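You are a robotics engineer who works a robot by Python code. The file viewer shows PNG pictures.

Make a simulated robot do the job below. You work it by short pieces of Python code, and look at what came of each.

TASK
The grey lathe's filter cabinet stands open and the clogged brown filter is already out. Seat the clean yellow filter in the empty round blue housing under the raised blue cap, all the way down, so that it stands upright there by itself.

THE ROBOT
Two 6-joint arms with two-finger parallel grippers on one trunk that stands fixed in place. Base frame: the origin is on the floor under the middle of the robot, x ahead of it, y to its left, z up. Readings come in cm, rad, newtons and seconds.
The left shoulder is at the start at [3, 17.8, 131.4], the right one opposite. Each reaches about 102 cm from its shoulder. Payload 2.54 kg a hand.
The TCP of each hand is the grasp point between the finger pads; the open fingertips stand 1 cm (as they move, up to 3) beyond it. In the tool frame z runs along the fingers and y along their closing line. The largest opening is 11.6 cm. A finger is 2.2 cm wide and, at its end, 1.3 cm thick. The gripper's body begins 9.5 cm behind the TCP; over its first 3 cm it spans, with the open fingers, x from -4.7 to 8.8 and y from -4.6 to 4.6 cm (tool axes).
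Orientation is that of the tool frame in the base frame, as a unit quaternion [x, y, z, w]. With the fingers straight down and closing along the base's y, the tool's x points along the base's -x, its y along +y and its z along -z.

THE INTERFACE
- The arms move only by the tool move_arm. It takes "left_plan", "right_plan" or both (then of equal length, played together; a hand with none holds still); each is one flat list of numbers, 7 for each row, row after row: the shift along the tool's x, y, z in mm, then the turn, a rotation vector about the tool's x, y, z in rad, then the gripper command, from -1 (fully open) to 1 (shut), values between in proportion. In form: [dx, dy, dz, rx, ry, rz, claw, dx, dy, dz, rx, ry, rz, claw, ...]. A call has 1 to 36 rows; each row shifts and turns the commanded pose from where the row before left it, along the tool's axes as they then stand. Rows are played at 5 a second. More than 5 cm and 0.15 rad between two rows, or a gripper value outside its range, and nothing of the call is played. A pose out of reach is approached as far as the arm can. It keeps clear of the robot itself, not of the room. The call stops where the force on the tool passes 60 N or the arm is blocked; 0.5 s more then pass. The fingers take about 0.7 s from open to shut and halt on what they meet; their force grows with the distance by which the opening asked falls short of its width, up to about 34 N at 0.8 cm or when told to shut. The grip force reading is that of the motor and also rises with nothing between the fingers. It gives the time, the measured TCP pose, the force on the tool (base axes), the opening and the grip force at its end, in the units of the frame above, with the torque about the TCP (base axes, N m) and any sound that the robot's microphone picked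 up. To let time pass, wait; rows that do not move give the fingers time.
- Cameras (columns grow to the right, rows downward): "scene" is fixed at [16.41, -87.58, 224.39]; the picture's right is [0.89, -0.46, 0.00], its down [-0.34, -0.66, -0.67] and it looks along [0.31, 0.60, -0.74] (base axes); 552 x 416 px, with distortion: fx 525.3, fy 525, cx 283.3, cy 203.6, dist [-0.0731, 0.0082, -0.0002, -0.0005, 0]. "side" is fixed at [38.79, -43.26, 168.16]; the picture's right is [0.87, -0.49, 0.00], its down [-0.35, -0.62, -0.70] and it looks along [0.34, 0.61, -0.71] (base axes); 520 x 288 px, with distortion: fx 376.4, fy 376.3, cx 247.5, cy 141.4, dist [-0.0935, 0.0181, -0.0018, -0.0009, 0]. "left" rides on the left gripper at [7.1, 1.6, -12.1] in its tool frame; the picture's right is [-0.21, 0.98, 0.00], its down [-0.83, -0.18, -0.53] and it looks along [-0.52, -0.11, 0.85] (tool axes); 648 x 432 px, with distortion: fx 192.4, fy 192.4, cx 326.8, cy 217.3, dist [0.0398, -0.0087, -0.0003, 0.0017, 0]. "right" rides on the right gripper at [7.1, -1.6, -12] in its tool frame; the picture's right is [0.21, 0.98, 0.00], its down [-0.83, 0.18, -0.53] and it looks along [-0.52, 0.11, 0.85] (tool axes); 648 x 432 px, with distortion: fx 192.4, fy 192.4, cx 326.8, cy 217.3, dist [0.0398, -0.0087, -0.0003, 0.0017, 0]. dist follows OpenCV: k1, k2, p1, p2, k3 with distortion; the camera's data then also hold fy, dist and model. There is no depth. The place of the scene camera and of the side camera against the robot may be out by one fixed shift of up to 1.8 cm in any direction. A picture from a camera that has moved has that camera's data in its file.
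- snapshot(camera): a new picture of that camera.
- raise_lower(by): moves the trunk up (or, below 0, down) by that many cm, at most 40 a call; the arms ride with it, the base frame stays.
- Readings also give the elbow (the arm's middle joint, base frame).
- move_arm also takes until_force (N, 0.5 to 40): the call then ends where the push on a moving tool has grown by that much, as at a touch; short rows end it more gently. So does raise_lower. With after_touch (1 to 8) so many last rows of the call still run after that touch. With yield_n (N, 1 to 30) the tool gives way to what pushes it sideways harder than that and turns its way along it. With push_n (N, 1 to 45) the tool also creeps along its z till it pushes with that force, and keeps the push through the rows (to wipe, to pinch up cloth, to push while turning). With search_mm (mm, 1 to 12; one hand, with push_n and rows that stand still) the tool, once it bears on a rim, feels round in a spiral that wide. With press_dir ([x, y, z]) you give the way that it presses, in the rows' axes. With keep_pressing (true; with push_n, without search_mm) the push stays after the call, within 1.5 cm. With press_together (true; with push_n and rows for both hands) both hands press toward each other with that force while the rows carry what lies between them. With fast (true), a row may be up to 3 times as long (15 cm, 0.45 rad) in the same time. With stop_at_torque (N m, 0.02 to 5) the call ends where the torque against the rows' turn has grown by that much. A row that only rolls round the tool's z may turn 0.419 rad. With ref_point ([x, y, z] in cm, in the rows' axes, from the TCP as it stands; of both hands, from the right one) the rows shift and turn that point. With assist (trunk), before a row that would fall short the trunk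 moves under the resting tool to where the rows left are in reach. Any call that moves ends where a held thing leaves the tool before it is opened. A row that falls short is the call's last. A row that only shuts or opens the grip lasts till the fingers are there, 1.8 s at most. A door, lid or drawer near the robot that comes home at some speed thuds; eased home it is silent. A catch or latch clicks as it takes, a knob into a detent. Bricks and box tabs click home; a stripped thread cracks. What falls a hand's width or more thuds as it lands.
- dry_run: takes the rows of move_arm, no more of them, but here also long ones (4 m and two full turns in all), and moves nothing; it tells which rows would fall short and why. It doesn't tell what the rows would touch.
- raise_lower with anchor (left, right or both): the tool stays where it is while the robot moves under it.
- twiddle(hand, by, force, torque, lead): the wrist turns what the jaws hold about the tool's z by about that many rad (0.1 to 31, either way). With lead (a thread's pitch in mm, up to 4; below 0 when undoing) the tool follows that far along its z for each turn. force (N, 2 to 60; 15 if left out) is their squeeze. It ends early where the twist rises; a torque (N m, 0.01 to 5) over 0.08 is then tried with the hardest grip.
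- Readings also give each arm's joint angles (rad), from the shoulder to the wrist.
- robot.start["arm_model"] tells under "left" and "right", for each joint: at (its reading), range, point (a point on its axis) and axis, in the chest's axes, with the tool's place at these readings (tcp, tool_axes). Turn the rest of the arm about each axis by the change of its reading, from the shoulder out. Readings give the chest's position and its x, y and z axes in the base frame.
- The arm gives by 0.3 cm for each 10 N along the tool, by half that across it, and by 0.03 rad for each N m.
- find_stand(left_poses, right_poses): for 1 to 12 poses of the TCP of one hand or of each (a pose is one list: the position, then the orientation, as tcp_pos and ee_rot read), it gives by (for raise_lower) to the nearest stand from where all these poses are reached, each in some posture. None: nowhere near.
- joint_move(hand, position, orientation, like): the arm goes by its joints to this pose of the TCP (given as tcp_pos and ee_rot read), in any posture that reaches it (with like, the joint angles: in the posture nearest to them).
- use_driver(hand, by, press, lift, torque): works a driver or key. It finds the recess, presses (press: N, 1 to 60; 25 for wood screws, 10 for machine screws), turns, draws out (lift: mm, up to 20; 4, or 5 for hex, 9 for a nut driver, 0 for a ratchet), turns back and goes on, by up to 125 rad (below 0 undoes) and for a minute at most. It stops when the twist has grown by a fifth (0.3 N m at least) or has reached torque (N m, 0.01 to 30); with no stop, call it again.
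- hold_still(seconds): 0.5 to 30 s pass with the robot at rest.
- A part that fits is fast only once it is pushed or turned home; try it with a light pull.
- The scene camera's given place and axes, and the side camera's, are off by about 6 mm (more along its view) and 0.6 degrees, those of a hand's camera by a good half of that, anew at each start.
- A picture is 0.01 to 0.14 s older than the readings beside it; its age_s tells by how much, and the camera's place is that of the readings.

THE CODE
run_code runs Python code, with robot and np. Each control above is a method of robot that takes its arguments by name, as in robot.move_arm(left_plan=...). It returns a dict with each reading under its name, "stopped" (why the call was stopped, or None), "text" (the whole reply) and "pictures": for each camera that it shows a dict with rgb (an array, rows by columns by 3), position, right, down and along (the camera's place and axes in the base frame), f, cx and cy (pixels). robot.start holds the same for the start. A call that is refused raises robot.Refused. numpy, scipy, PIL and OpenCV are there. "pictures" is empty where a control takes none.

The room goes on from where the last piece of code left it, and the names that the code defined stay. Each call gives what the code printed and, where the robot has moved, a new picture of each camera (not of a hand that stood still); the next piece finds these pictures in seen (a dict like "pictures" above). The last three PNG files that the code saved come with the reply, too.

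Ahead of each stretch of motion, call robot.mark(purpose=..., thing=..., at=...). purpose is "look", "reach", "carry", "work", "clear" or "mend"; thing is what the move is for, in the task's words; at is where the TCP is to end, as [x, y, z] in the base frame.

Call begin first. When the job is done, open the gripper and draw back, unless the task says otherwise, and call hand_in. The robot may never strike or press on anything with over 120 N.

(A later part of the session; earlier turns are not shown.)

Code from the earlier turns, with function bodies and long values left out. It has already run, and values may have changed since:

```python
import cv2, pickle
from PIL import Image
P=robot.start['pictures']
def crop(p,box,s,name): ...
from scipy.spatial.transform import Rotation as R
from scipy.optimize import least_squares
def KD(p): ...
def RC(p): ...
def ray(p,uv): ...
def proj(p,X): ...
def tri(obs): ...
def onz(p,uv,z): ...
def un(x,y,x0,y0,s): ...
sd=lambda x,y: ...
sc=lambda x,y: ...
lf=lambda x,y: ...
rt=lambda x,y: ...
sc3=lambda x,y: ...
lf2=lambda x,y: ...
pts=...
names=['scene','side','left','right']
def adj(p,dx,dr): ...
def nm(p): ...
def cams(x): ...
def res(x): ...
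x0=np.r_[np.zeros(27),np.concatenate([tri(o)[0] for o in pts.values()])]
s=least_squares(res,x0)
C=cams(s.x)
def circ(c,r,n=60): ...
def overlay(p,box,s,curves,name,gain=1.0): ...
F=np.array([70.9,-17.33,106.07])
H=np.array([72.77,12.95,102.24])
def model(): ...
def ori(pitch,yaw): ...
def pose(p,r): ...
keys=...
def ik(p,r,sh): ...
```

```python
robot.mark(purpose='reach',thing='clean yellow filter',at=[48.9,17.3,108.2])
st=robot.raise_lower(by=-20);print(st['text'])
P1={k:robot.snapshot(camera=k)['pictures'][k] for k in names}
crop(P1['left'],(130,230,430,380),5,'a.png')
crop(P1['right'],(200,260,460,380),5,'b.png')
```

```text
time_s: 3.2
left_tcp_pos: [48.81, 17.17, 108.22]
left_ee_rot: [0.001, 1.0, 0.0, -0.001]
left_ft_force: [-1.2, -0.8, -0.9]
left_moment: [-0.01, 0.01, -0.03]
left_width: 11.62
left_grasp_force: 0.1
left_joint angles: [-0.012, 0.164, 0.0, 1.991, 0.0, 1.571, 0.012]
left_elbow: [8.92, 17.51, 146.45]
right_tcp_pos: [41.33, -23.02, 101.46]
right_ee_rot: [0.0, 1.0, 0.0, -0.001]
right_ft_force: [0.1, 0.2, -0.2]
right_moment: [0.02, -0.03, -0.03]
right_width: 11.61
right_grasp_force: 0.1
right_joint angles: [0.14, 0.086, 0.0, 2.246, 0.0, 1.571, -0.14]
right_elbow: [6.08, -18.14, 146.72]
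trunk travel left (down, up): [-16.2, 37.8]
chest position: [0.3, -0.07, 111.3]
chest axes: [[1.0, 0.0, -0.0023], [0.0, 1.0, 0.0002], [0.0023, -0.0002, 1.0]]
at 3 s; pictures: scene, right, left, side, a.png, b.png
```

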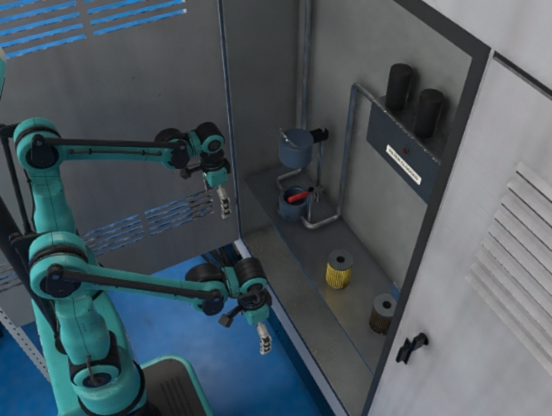

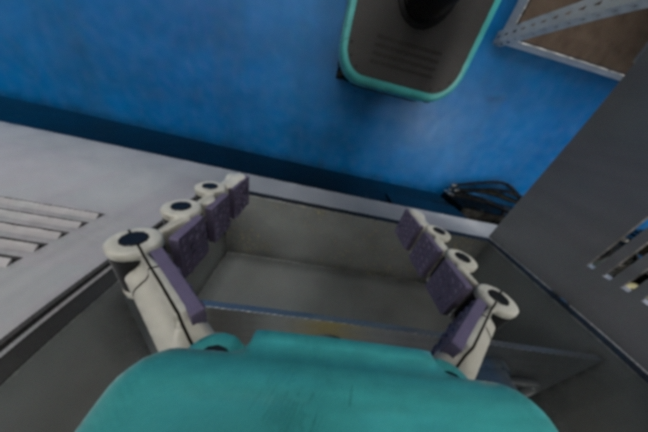

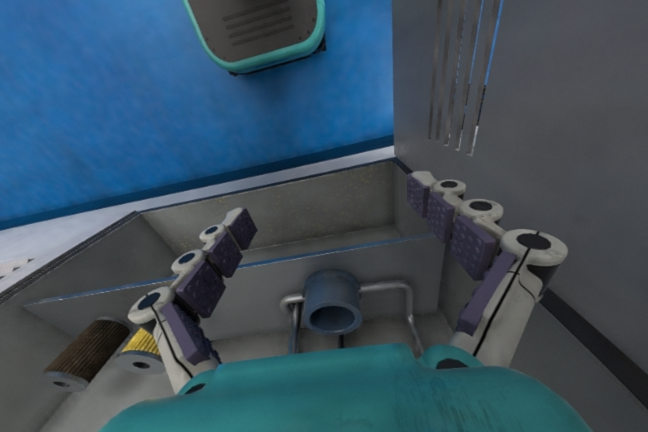

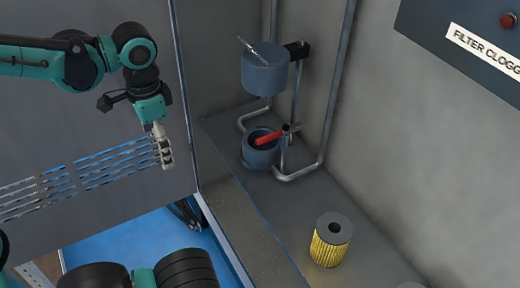

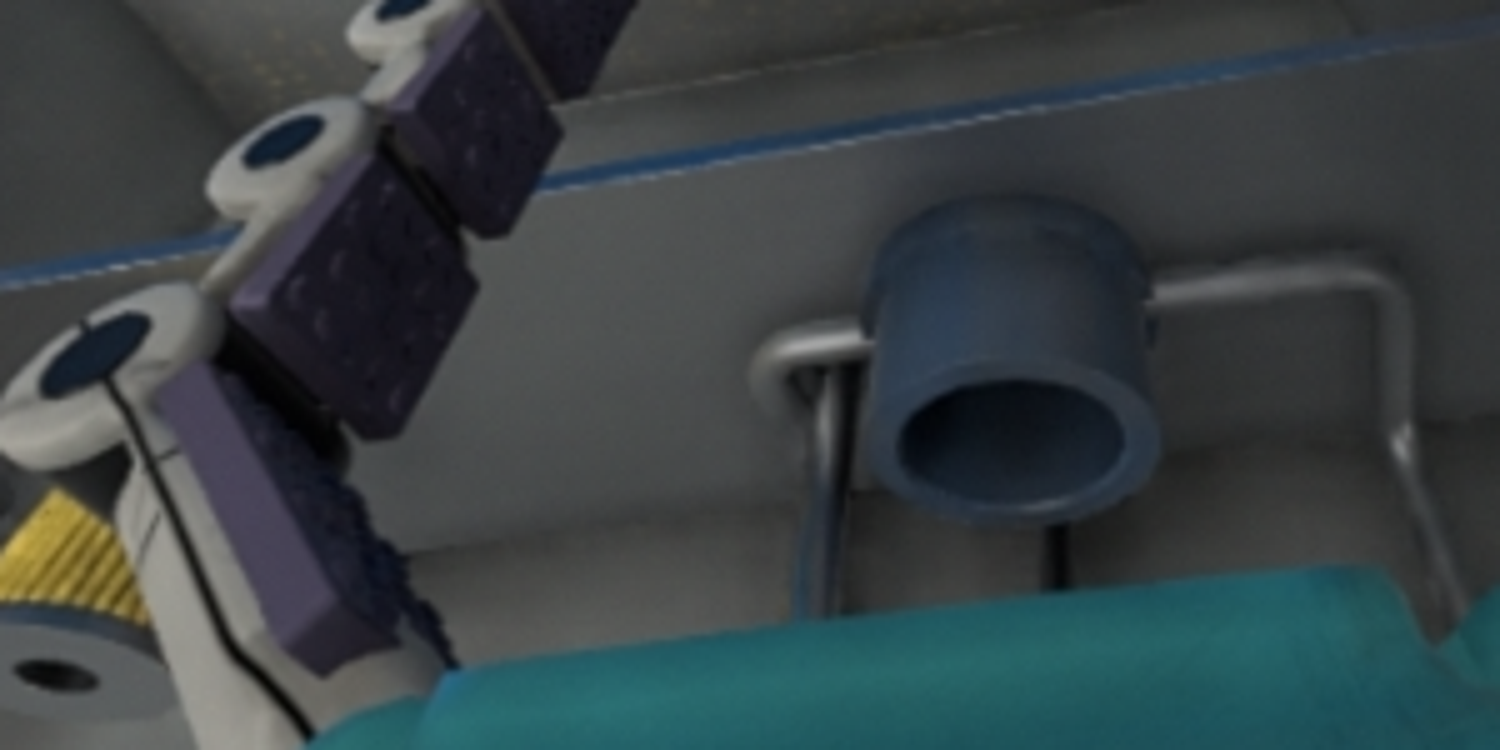

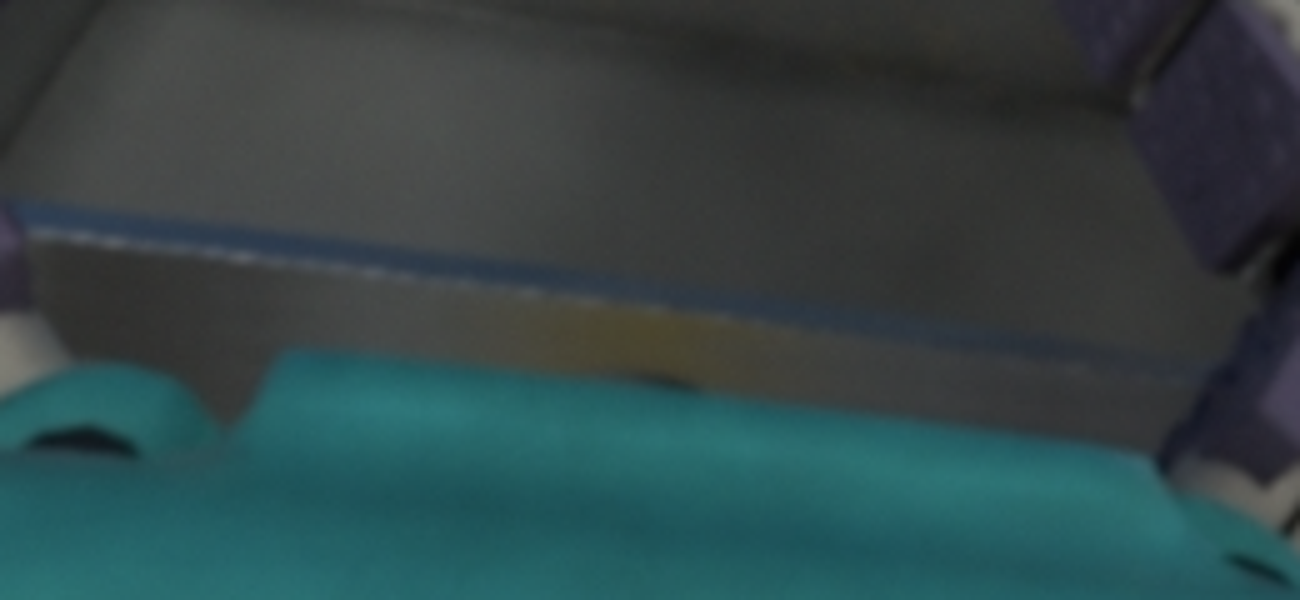

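```python
for k in names: P[k]['name']=k;P1[k]['name']=k
def corr(p,x):
    i=names.index(p['name']);M=RC(p).T
    return adj(p,M@x[3+6*i:6+6*i]+(x[:3] if i<2 else 0),M@x[6+6*i:9+6*i])
l1=lambda x,y:(P1['left'],un(x,y,130,230,5))
pts['ytop'].append(l1(57,676));pts['htop'].append(l1(1012,445));pts['pl'].append(l1(1388,282));pts['pl2'].append(l1(1402,442));pts['pf'].append(l1(775,355))
def prior(x):
    r=list(x[:3]/0.9)
    for i in range(4):
        s=1 if i<2 else .55
        r+=list(x[3+6*i:6+6*i]/(.4*s))+list(x[6+6*i:9+6*i]/(.0065*s))
    return r
def res(x):
    r=prior(x)
    for j,(k,o) in enumerate(pts.items()):
        for p,uv in o: r+=list((proj(corr(p,x),x[27+3*j:30+3*j])[0]-uv)/(.4 if k in('ytop','btop','htop','pivot') else 1.2))
    return np.array(r)
s=least_squares(res,x0);print(s.cost,s.x[:27].round(3));XC=s.x[:27]
for j,k in enumerate(pts): print(k,s.x[27+3*j:30+3*j].round(2))
from scipy.spatial.transform import Slerp
from scipy.interpolate import CubicSpline
def cur(st): return np.array(st['left_tcp_pos'],float),R.from_quat(st['left_ee_rot'])
def rows(p0,r0,seq):
    out=[]
    for p,r,g in seq:
        d=r0.inv().apply(np.array(p)-p0)*10;w=(r0.inv()*r).as_rotvec()
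        assert np.linalg.norm(d)<=50 and np.linalg.norm(w)<=.15,(d,w)
        out+=[float(a) for a in list(d)+list(w)+[g]];p0,r0=np.array(p),r
    return out
def ease(n):
    t=np.arange(1,n+1)/n;return .35*t+.65*t*t*(3-2*t)
def bez(c,t):
    c=[np.array(a,float) for a in c]
    while len(c)>1:c=[a*(1-t)+b*t for a,b in zip(c,c[1:])]
    return c[0]
p0,r0=cur(st);r1=ori(20,-25);sl=Slerp([0,1],R.concatenate([r0,r1]))
pre=np.array([62.7,-13.5,105.2])
seq=[(bez([p0,[54,8,108],[56,-10,106],pre],t),sl(t),-1) for t in ease(15)]
plan=rows(p0,r0,seq)
print(robot.dry_run(left_plan=plan)['text'])
for p,r,g in seq: print(p.round(1),(p-24.5*r.as_matrix()[:,2]).round(1),ik(p,r,111.5))
```

```text
12.801397869683498 [ 0.091  0.84  -0.36   0.001 -0.115  0.166  0.     0.001 -0.002 -0.061
  0.049 -0.012 -0.004 -0.009 -0.008  0.038  0.109  0.104 -0.002  0.004
  0.005 -0.02  -0.114 -0.131  0.001 -0.001 -0.001]
ytop [ 70.91 -17.3  106.16]
btop [ 73.84 -35.44 106.18]
htop [ 72.78  12.94 102.14]
pivot [ 74.23   5.75 111.32]
lend [ 66.85   5.81 110.25]
shelfLF [64.09 32.75 96.1 ]
elb [83.03  2.39 98.24]
pf [73.46  3.41 96.81]
pl [73.64 26.62 97.24]
pl2 [82.71 26.77 97.89]
every row is in reach
[ 49.3  16.3 108.2] [ 48.4  16.5 132.7] [-0.03  0.16  2.  ]
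[ 50.   14.9 108.1] [ 47.7  15.4 132.5] [-0.05  0.15  2.01]
[ 50.8  12.9 108. ] [ 46.8  13.9 132.2] [-0.09  0.13  2.03]
[ 51.7  10.5 107.9] [ 45.8  12.1 131.6] [-0.13  0.12  2.05]
[ 52.7   7.7 107.7] [ 44.6  10.  130.7] [-0.19  0.11  2.08]
[ 53.6   4.6 107.4] [ 43.4   7.7 129.4] [-0.25  0.11  2.13]
[ 54.7   1.3 107.1] [ 42.3   5.3 127.9] [-0.31  0.13  2.18]
[ 55.7  -1.9 106.8] [ 41.4   3.  126. ] [-0.37  0.16  2.25]
[ 56.8  -4.9 106.4] [ 40.7   0.9 123.9] [-0.42  0.21  2.32]
[ 57.9  -7.5 106.1] [ 40.3  -0.8 121.8] [-0.46  0.27  2.39]
[ 59.1  -9.7 105.8] [ 40.3  -2.1 119.7] [-0.49  0.33  2.45]
[ 60.2 -11.3 105.6] [ 40.5  -3.  117.7] [-0.51  0.4   2.51]
[ 61.2 -12.4 105.4] [ 41.   -3.5 115.9] [-0.51  0.46  2.56]
[ 62.1 -13.1 105.3] [ 41.4  -3.7 114.5] [-0.51  0.51  2.6 ]
[ 62.7 -13.5 105.2] [ 41.8  -3.8 113.6] [-0.51  0.54  2.62]
at 3 s; pictures: scene, side
```

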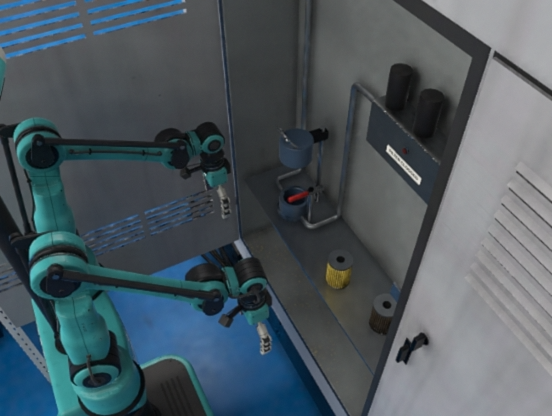

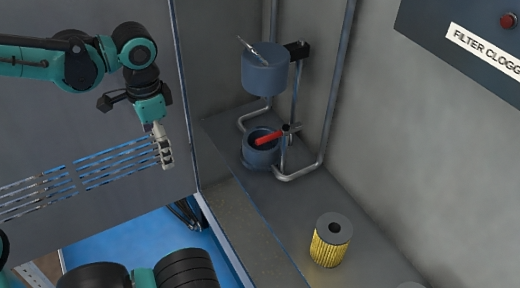

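```python
robot.mark(purpose='reach',thing='clean yellow filter',at=[float(a) for a in pre])
st=robot.move_arm(left_plan=plan);print(st['text'])
P2=st['pictures']
for k in P2:P2[k]['name']=k
S2=st
F=np.array([70.91,-17.3,106.16])
overlay(corr(P2['left'],XC),(200,100,480,330),4,[circ(F,3.5),circ([F[0],F[1],96.1],3.5)],'a.png',1.2)
```

```text
time_s: 7.4
left_tcp_pos: [62.6, -13.41, 105.43]
left_ee_rot: [0.176, 0.799, -0.125, 0.561]
left_ft_force: [-0.3, 0.3, -0.5]
left_moment: [-0.03, 0.02, 0.0]
left_width: 11.62
left_grasp_force: 0.0
left_joint angles: [-0.51, 0.52, 0.0, 2.615, -0.208, 0.351, 0.222]
left_elbow: [18.23, 9.4, 142.27]
right_tcp_pos: [41.37, -23.17, 101.34]
right_ee_rot: [0.0, 1.0, 0.001, -0.001]
right_ft_force: [0.3, -0.8, 0.0]
right_moment: [-0.02, 0.02, -0.01]
right_width: 11.61
right_grasp_force: 0.0
right_joint angles: [0.14, 0.086, 0.0, 2.248, 0.0, 1.571, -0.14]
right_elbow: [5.92, -18.27, 146.71]
left joints allow a turn about the tool's z of: [3.142, -2.793]
trunk travel left (down, up): [-16.2, 37.8]
chest position: [0.3, -0.22, 111.25]
chest axes: [[1.0, 0.0, -0.0023], [0.0, 1.0, 0.0008], [0.0023, -0.0008, 1.0]]
Traceback (most recent call last):
  File "code9", line 8, in <module>
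    overlay(corr(P2['left'],XC),(200,100,480,330),4,[circ(F,3.5),circ([F[0],F[1],96.1],3.5)],'a.png',1.2)
                 ~~^^^^^^^^
KeyError: 'left'
at 7 s; pictures: scene, left, side
```

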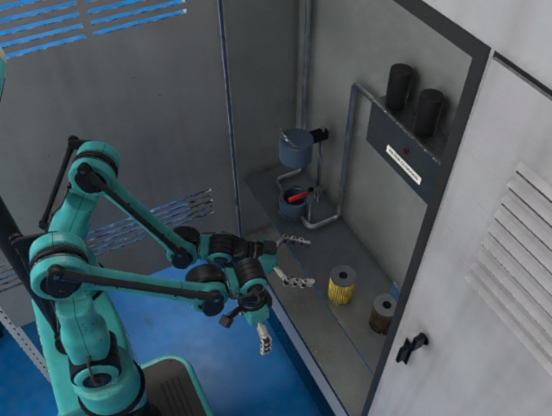

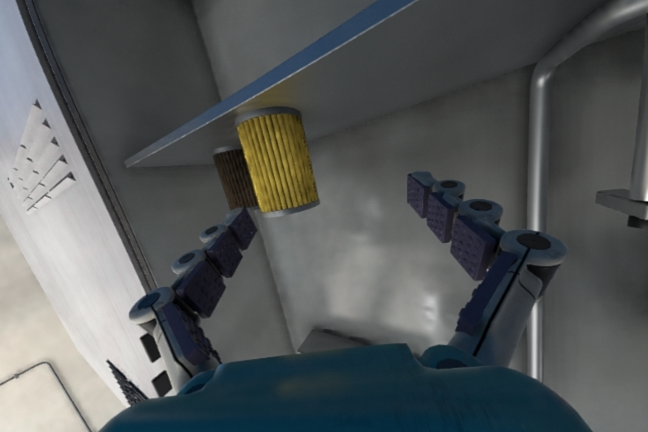

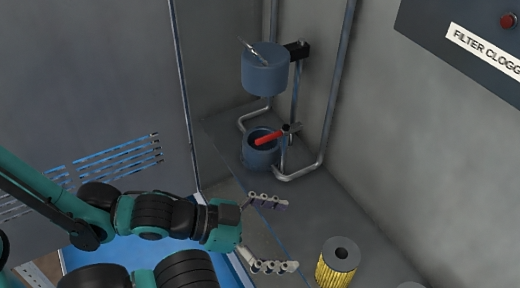

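```python
def snaps(ks=('left','side','scene')):
    Q={k:robot.snapshot(camera=k)['pictures'][k] for k in ks}
    for k in Q:Q[k]['name']=k
    return Q
P2=snaps()
H=np.array([72.78,12.94,102.14])
print(onz(corr(P2['side'],XC),(341,252.5),106.16),onz(corr(P2['scene'],XC),(343,274),106.16))
F2=onz(corr(P2['side'],XC),(341,252.5),106.16)
m=[circ(F2,3.5),circ([F2[0],F2[1],96.1],3.5),circ(H,3.75),circ([73.84,-35.44,106.18],3.5)]
overlay(corr(P2['left'],XC),(180,80,400,260),5,m[:2],'a.png',1.2)
overlay(corr(P2['side'],XC),(200,20,400,288),5,m,'b.png',1.2)
overlay(corr(P2['scene'],XC),(240,100,420,350),5,m,'c.png',1.2)
```

```text
[ 68.77 -22.19 106.16] [ 68.89 -22.01 106.16]
at 7 s; pictures: a.png, b.png, c.png
```

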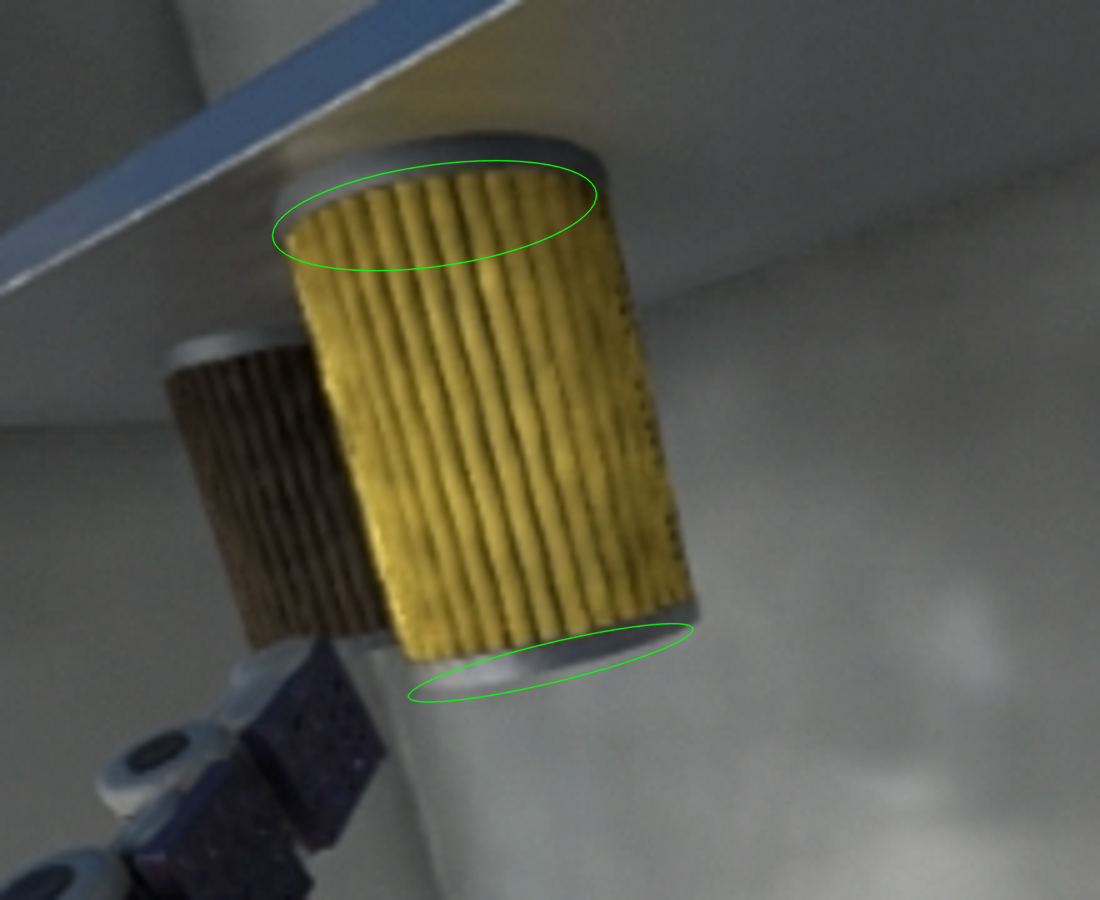

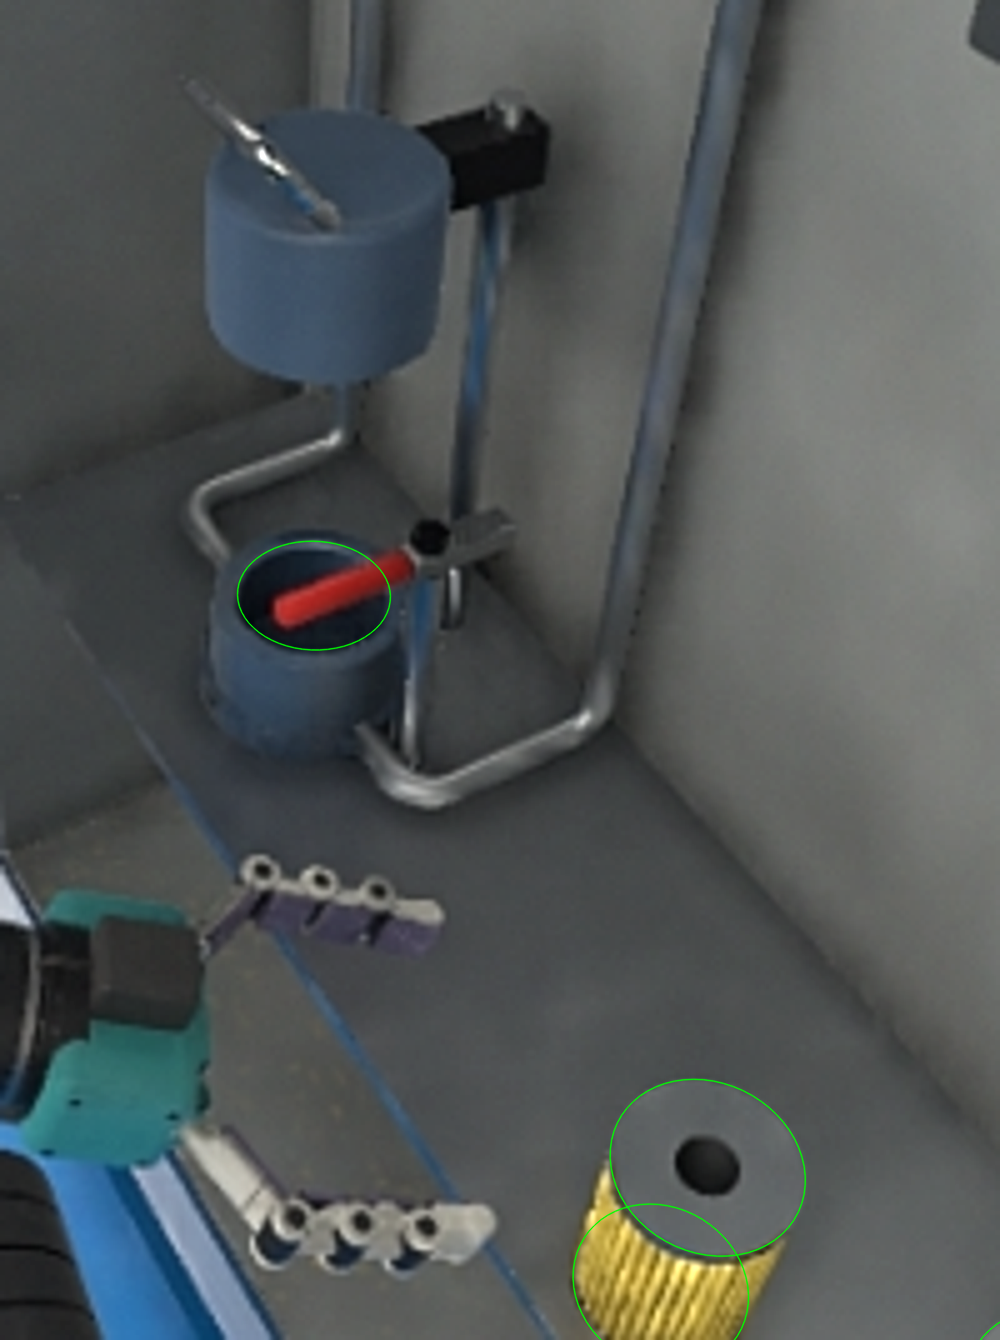

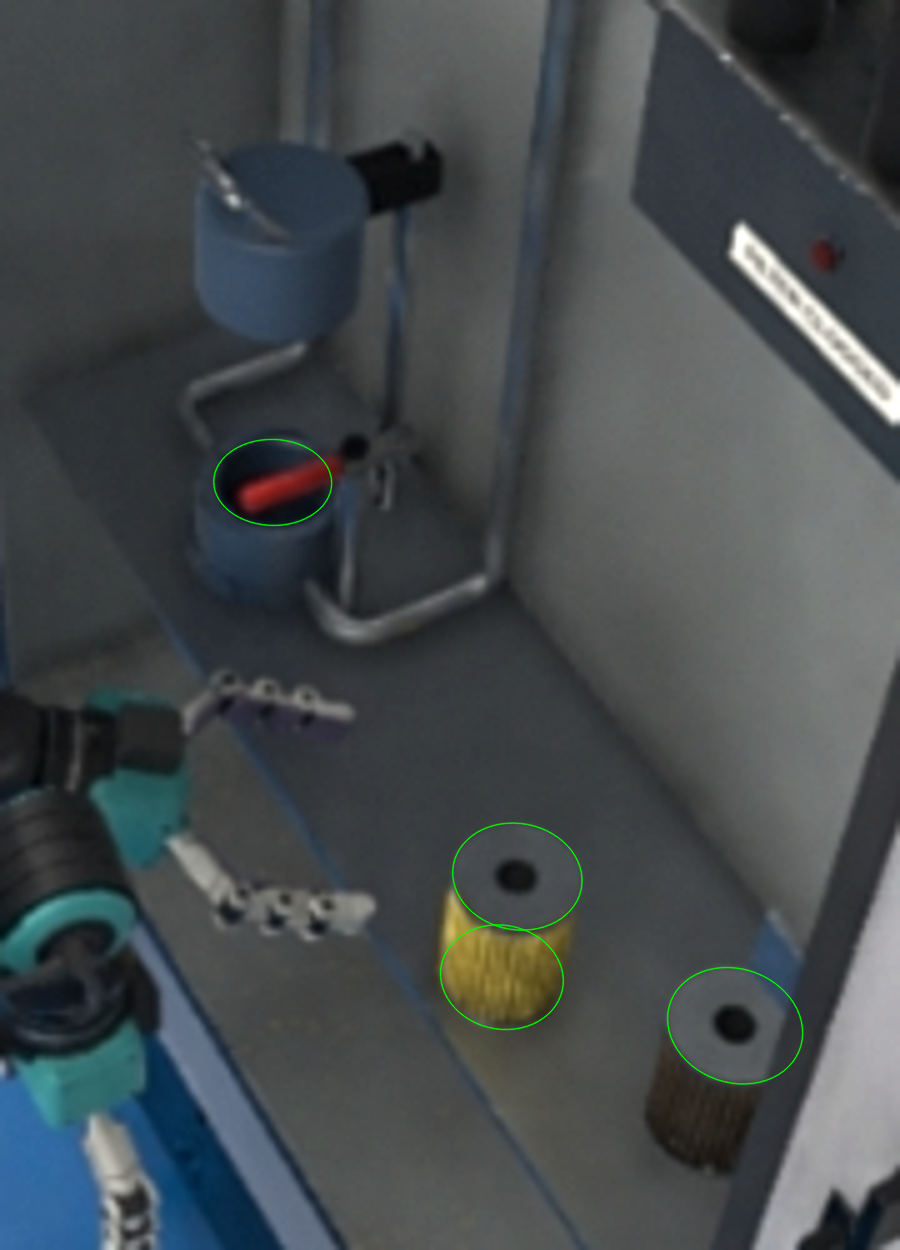

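```python
from scipy.ndimage import map_coordinates, gaussian_filter
def arc(c,r,a0,a1,n):
    t=np.radians(np.linspace(a0,a1,n));return np.c_[c[0]+r*np.cos(t),c[1]+r*np.sin(t),np.full(n,c[2])]
def facing(p,c): return np.degrees(np.arctan2(p['position'][1]-c[1],p['position'][0]-c[0]))
def sil(p,c,r,z0,z1,sg,n):
    d=np.hypot(*(np.array(p['position'][:2])-c[:2]));a=np.radians(facing(p,c))+sg*np.arccos(r/d)
    return np.c_[np.full(n,c[0]+r*np.cos(a)),np.full(n,c[1]+r*np.sin(a)),np.linspace(z0,z1,n)]
def edges(p,uv,w):
    im=gaussian_filter(p['rgb'].astype(float),(.6,.6,0))
    t=np.gradient(uv,axis=0);t/=np.linalg.norm(t,axis=1)[:,None];n=np.c_[-t[:,1],t[:,0]]
    ss=np.arange(-w,w+.01,.1);E=[];G=[]
    for a,b,tt in zip(uv,n,t):
        def smp(o):
            return sum(np.stack([map_coordinates(im[...,c],(a+(ss+o)[:,None]*b+k*tt)[:,::-1].T,order=1,mode='nearest') for c in range(3)],1) for k in(-1,0,1))/3
        g=np.linalg.norm(smp(.6)-smp(-.6),axis=1);i=g.argmax()
        E.append(a+ss[i]*b);G.append(g[i] if 0<i<len(ss)-1 else 0)
    return np.array(E),n,np.array(G)
# params: F1 xy, F2 xy, ztop, zbot, rf, H xyz, rin
g0=np.array([70.91,-17.3,68.8,-22.05,106.1,95.6,3.55,72.78,12.94,102.14,3.75])
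def curves(g,x):
    out=[];f1=np.array([g[0],g[1],g[4]]);f2=np.array([g[2],g[3],g[4]]);r=g[6];h=g[7:10]
    p=corr(P2['left'],x);a=facing(p,f2)
    out+=[(p,sil(p,f2,r,g[5]+1,g[4]-1,1,10)),(p,sil(p,f2,r,g[5]+1,g[4]-1,-1,10)),(p,arc(f2,r,a-70,a+10,10)),(p,arc([f2[0],f2[1],g[5]],r,a-60,a+30,10))]
    for Q,f in((P,f1),(P2,f2)):
        for k in('side','scene'):
            p=corr(Q[k],x);out+=[(p,arc(f,1.15,0,330,8))]
    p=corr(P['right'],x);out+=[(p,arc(f1,1.15,0,330,8))]
    p=corr(P1['left'],x);out+=[(p,arc(f1,1.15,0,330,8))]
    for q in(P['left'],P1['left'],P2['side']):
        p=corr(q,x);a=facing(p,h);out+=[(p,arc(h,g[10],a-125,a+115,20))]
    return out
def fit(curves,g0,x,ws=(3,2,1.5),extra=None):
    v=np.r_[x,g0]
    for w in ws:
        Es=[edges(p,proj(p,c),w) for p,c in curves(v[27:],v[:27])]
        def rs(v):
            r=prior(v[:27])
            for (p,c),(E,n,G) in zip(curves(v[27:],v[:27]),Es): r+=list((((proj(p,c)-E)*n).sum(1)/.6)[G>4])
            if extra: r+=extra(v)
            return np.array(r)
        s=least_squares(rs,v,loss='soft_l1',f_scale=1.5);v=s.x
    print([ (round(float((((proj(p,c)-E)*n).sum(1))[G>4].mean()),2),int((G>4).sum())) for (p,c),(E,n,G) in zip(curves(v[27:],v[:27]),Es)])
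    return v[:27],v[27:],np.sqrt(np.diag(np.linalg.inv(s.jac.T@s.jac)))[27:]
def extra(v):
    r=[]
    for k in('btop','pivot','lend','elb','pf','pl'):
        o=[(corr(p,v[:27]),uv) for p,uv in pts[k]]
        A=np.zeros((3,3));b=np.zeros(3)
        for p,uv in o:
            oo,d=ray(p,uv);M=np.eye(3)-np.outer(d,d);A+=M;b+=M@oo
        X=np.linalg.solve(A,b)
        for p,uv in o:r+=list((proj(p,X)[0]-uv)/(.4 if k in('btop','pivot') else 1.2))
    return r
X2,g,sg=fit(curves,g0,XC,extra=extra);print(X2.round(3),g.round(2),sg.round(2),sep='\n')
overlay(corr(P2['left'],X2),(180,80,400,260),5,[circ([g[2],g[3],g[4]],g[6]),circ([g[2],g[3],g[5]],g[6])],'a.png',1.2)
overlay(corr(P1['left'],X2),(280,255,400,345),8,[circ(g[7:10],g[10]),circ(g[7:10],4.8),circ([g[7],g[8],g[5]],5.2)],'b.png',1.6)
```

```text
[(-0.01, 10), (-0.01, 10), (-0.02, 10), (0.02, 10), (-0.1, 8), (0.15, 8), (-0.05, 8), (0.14, 8), (0.48, 8), (0.11, 8), (-0.06, 20), (0.03, 20), (0.05, 19)]
[ 0.069  0.715 -0.372  0.045 -0.074 -0.025  0.003  0.002 -0.001 -0.094
  0.042  0.158 -0.    -0.006 -0.006  0.01   0.217  0.221 -0.003  0.008
  0.004 -0.011 -0.026 -0.023  0.     0.     0.   ]
[ 71.22 -17.2   69.05 -22.09 106.07  95.78   3.53  73.02  12.95 102.09
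   3.7 ]
[0.15 0.21 0.15 0.21 0.15 0.12 0.04 0.19 0.2  0.18 0.03]
at 7 s; pictures: a.png, b.png
```

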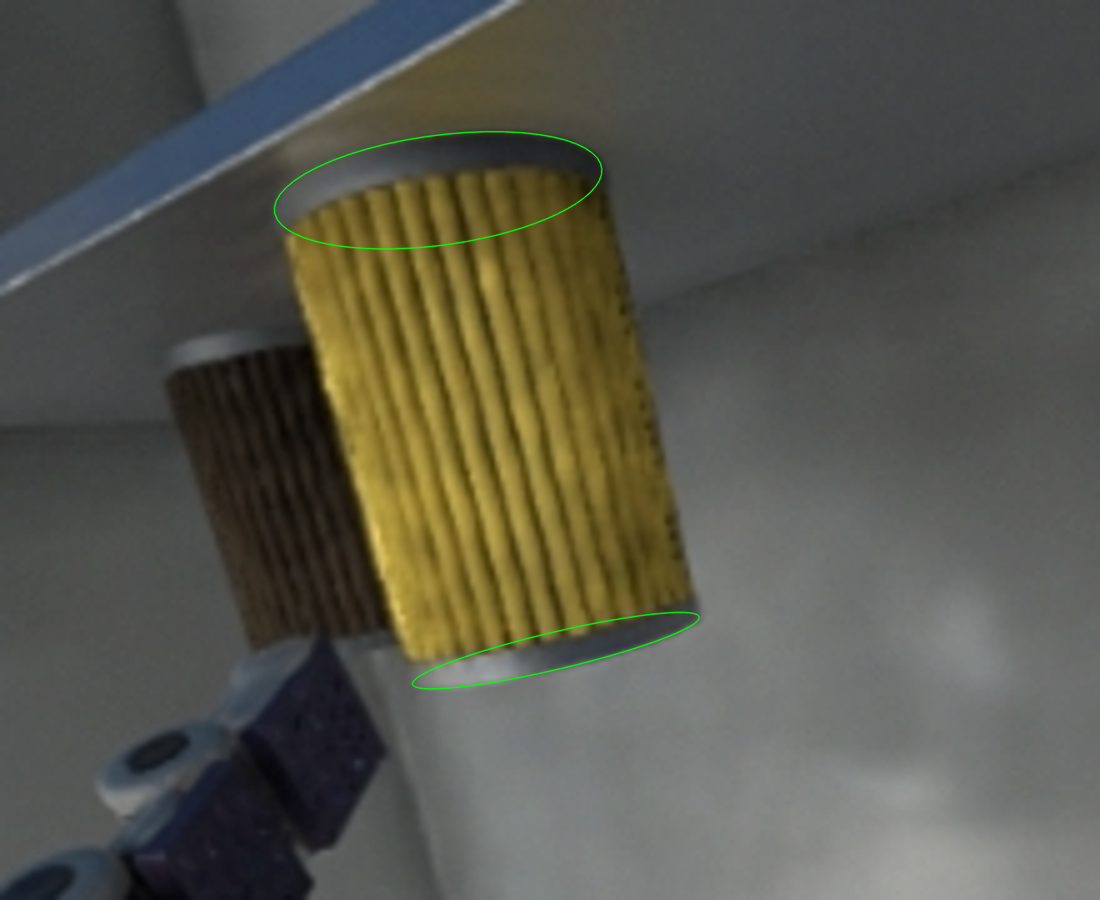

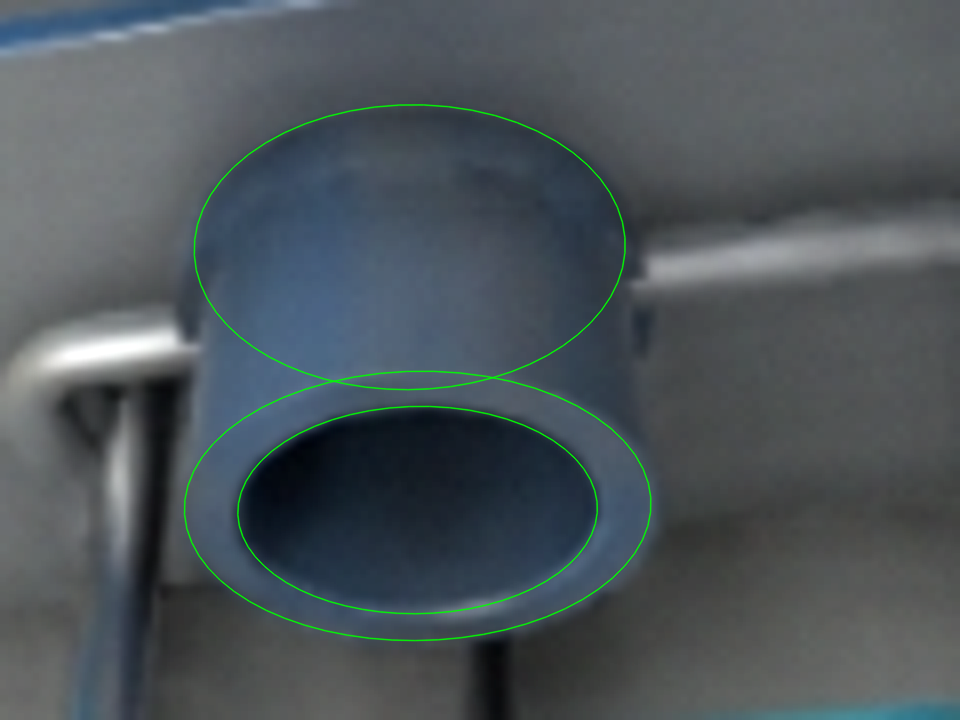

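```python
F2=np.array([g[2],g[3],g[4]])
rg=ori(20,-37);u=np.array([np.cos(np.radians(-37)),np.sin(np.radians(-37)),0])
pg=np.array([F2[0],F2[1],104.65])-.3*u
p0,r0=cur(st);sl=Slerp([0,1],R.concatenate([r0,rg]))
seq=[(bez([p0,pg-7.5*u,pg-4*u,pg],t),sl(min(1,t*1.5)),-1) for t in ease(8)]
for p,r,_ in seq: print(r.inv().apply(np.r_[F2[:2],p[2]]-p).round(1))
plan=rows(p0,r0,seq)
d=robot.dry_run(left_plan=plan)['text'];print(d)
if 'every row' in d:
    robot.mark(purpose='reach',thing='clean yellow filter',at=[float(a) for a in pg])
    st=robot.move_arm(left_plan=plan);print(pg,st['text'])
    P3=snaps();S3=st
    m=[circ(F2,g[6]),circ([g[2],g[3],g[5]],g[6])]
    overlay(corr(P3['left'],X2),(180,30,500,300),4,m,'a.png',1.2)
    overlay(corr(P3['side'],X2),(240,170,420,288),5,m,'b.png',1.2)
```

```text
[-3.1 -4.2  8.6]
[-2.9 -2.9  8. ]
[-2.5 -1.7  6.9]
[-2.  -0.7  5.5]
[-1.4 -0.1  3.9]
[-0.9 -0.   2.4]
[-0.4 -0.   1.1]
[-0.1  0.   0.3]
every row is in reach
[ 68.80548825 -21.91442653 104.65      ] time_s: 9.5
left_tcp_pos: [68.86, -21.96, 104.61]
left_ee_rot: [0.261, 0.778, -0.181, 0.542]
left_ft_force: [0.0, -0.2, 0.5]
left_moment: [0.0, 0.02, 0.01]
left_width: 11.62
left_grasp_force: 0.1
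left_joint angles: [-0.499, 0.703, 0.0, 2.447, 0.377, 0.379, -0.405]
left_elbow: [23.08, 6.92, 138.27]
right_tcp_pos: [41.37, -23.18, 101.34]
right_ee_rot: [0.0, 1.0, 0.001, -0.001]
right_ft_force: [-0.1, -0.2, -0.8]
right_moment: [-0.02, 0.01, -0.01]
right_width: 11.61
right_grasp_force: 0.0
right_joint angles: [0.14, 0.084, 0.0, 2.248, 0.0, 1.569, -0.14]
right_elbow: [5.97, -18.21, 146.81]
left joints allow a turn about the tool's z of: [2.618, -3.316]
trunk travel left (down, up): [-16.2, 37.8]
chest position: [0.33, -0.24, 111.25]
chest axes: [[1.0, 0.0, -0.0026], [0.0, 1.0, 0.001], [0.0026, -0.001, 1.0]]
at 10 s; pictures: scene, left, side, a.png, b.png
```

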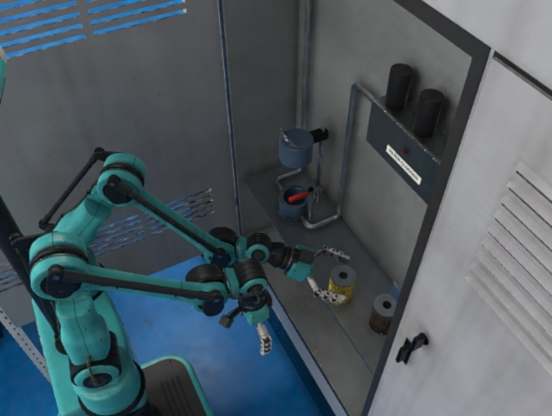

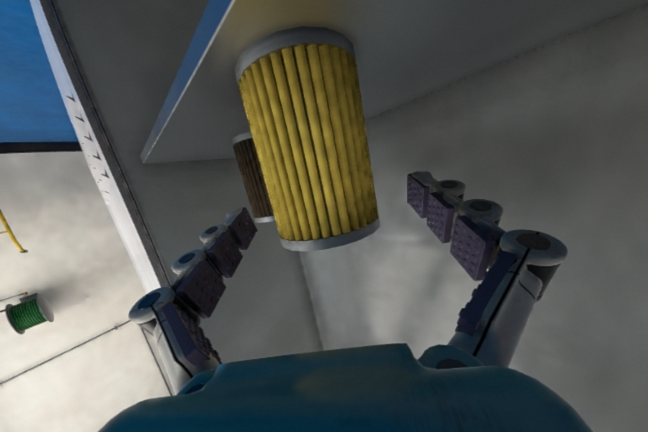

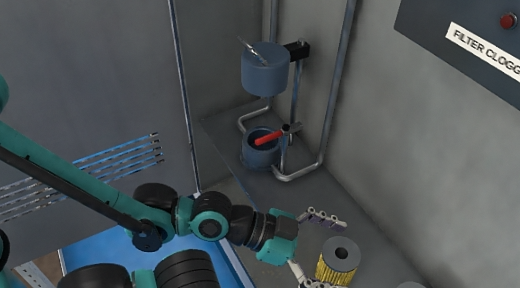

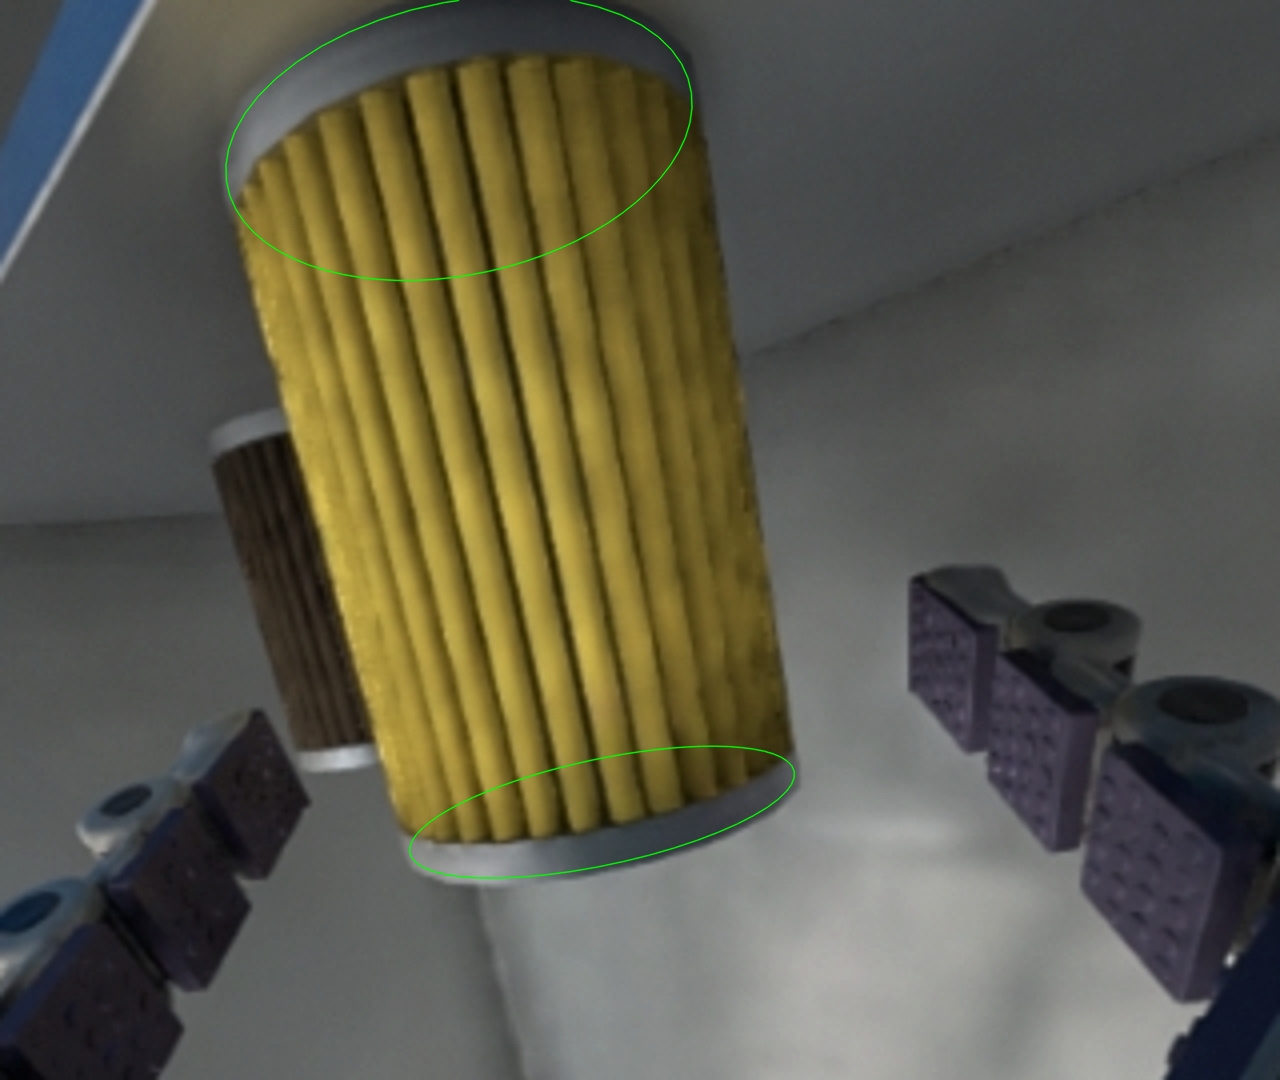

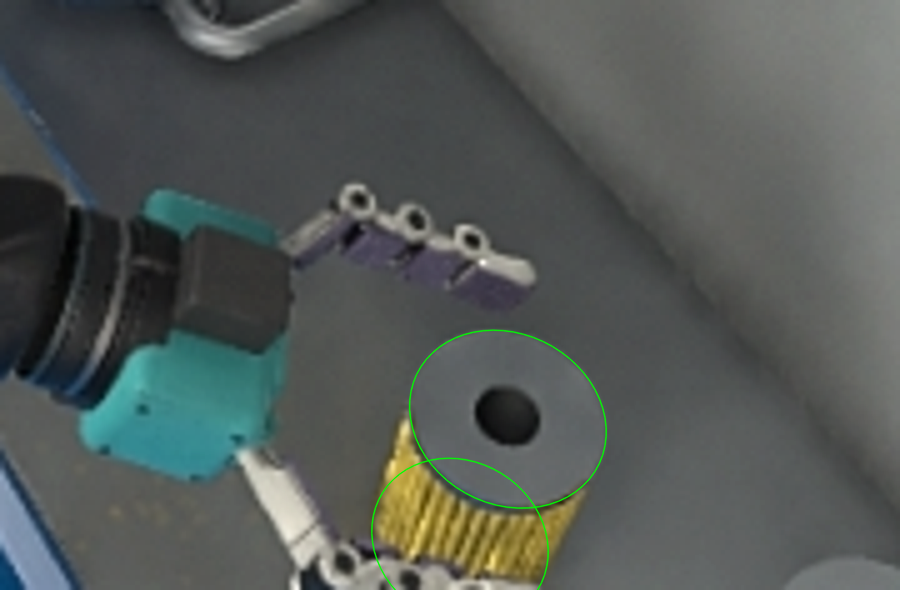

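```python
G=0.0
st=robot.move_arm(left_plan=[0,0,0,0,0,0,G]);print(st['text'])
P4=snaps();S4=st
overlay(corr(P4['left'],X2),(180,10,500,300),4,m,'a.png',1.2)
overlay(corr(P4['side'],X2),(240,170,420,288),5,m,'b.png',1.2)
```

```text
time_s: 10.5
left_tcp_pos: [68.85, -21.98, 104.61]
left_ee_rot: [0.26, 0.778, -0.181, 0.542]
left_ft_force: [-0.9, -0.6, -0.3]
left_mean force: [-0.03, 0.14, 0.12]
left_moment: [-0.09, -0.02, 0.0]
left_width: 6.81
left_grasp_force: 29.8
left_joint angles: [-0.499, 0.702, 0.0, 2.445, 0.377, 0.38, -0.403]
left_elbow: [23.08, 6.92, 138.27]
right_tcp_pos: [41.37, -23.19, 101.33]
right_ee_rot: [0.0, 1.0, 0.001, -0.001]
right_ft_force: [-0.3, 0.2, 0.2]
right_mean force: [-0.02, 0.35, -0.14]
right_moment: [0.01, -0.04, 0.0]
right_width: 11.61
right_grasp_force: 0.1
right_joint angles: [0.14, 0.084, 0.0, 2.248, 0.0, 1.571, -0.14]
right_elbow: [5.97, -18.21, 146.81]
left joints allow a turn about the tool's z of: [2.618, -3.316]
trunk travel left (down, up): [-16.2, 37.8]
chest position: [0.33, -0.25, 111.24]
chest axes: [[1.0, 0.0, -0.0026], [0.0, 1.0, 0.0011], [0.0026, -0.0011, 1.0]]
at 11 s; pictures: scene, left, side, a.png, b.png
```

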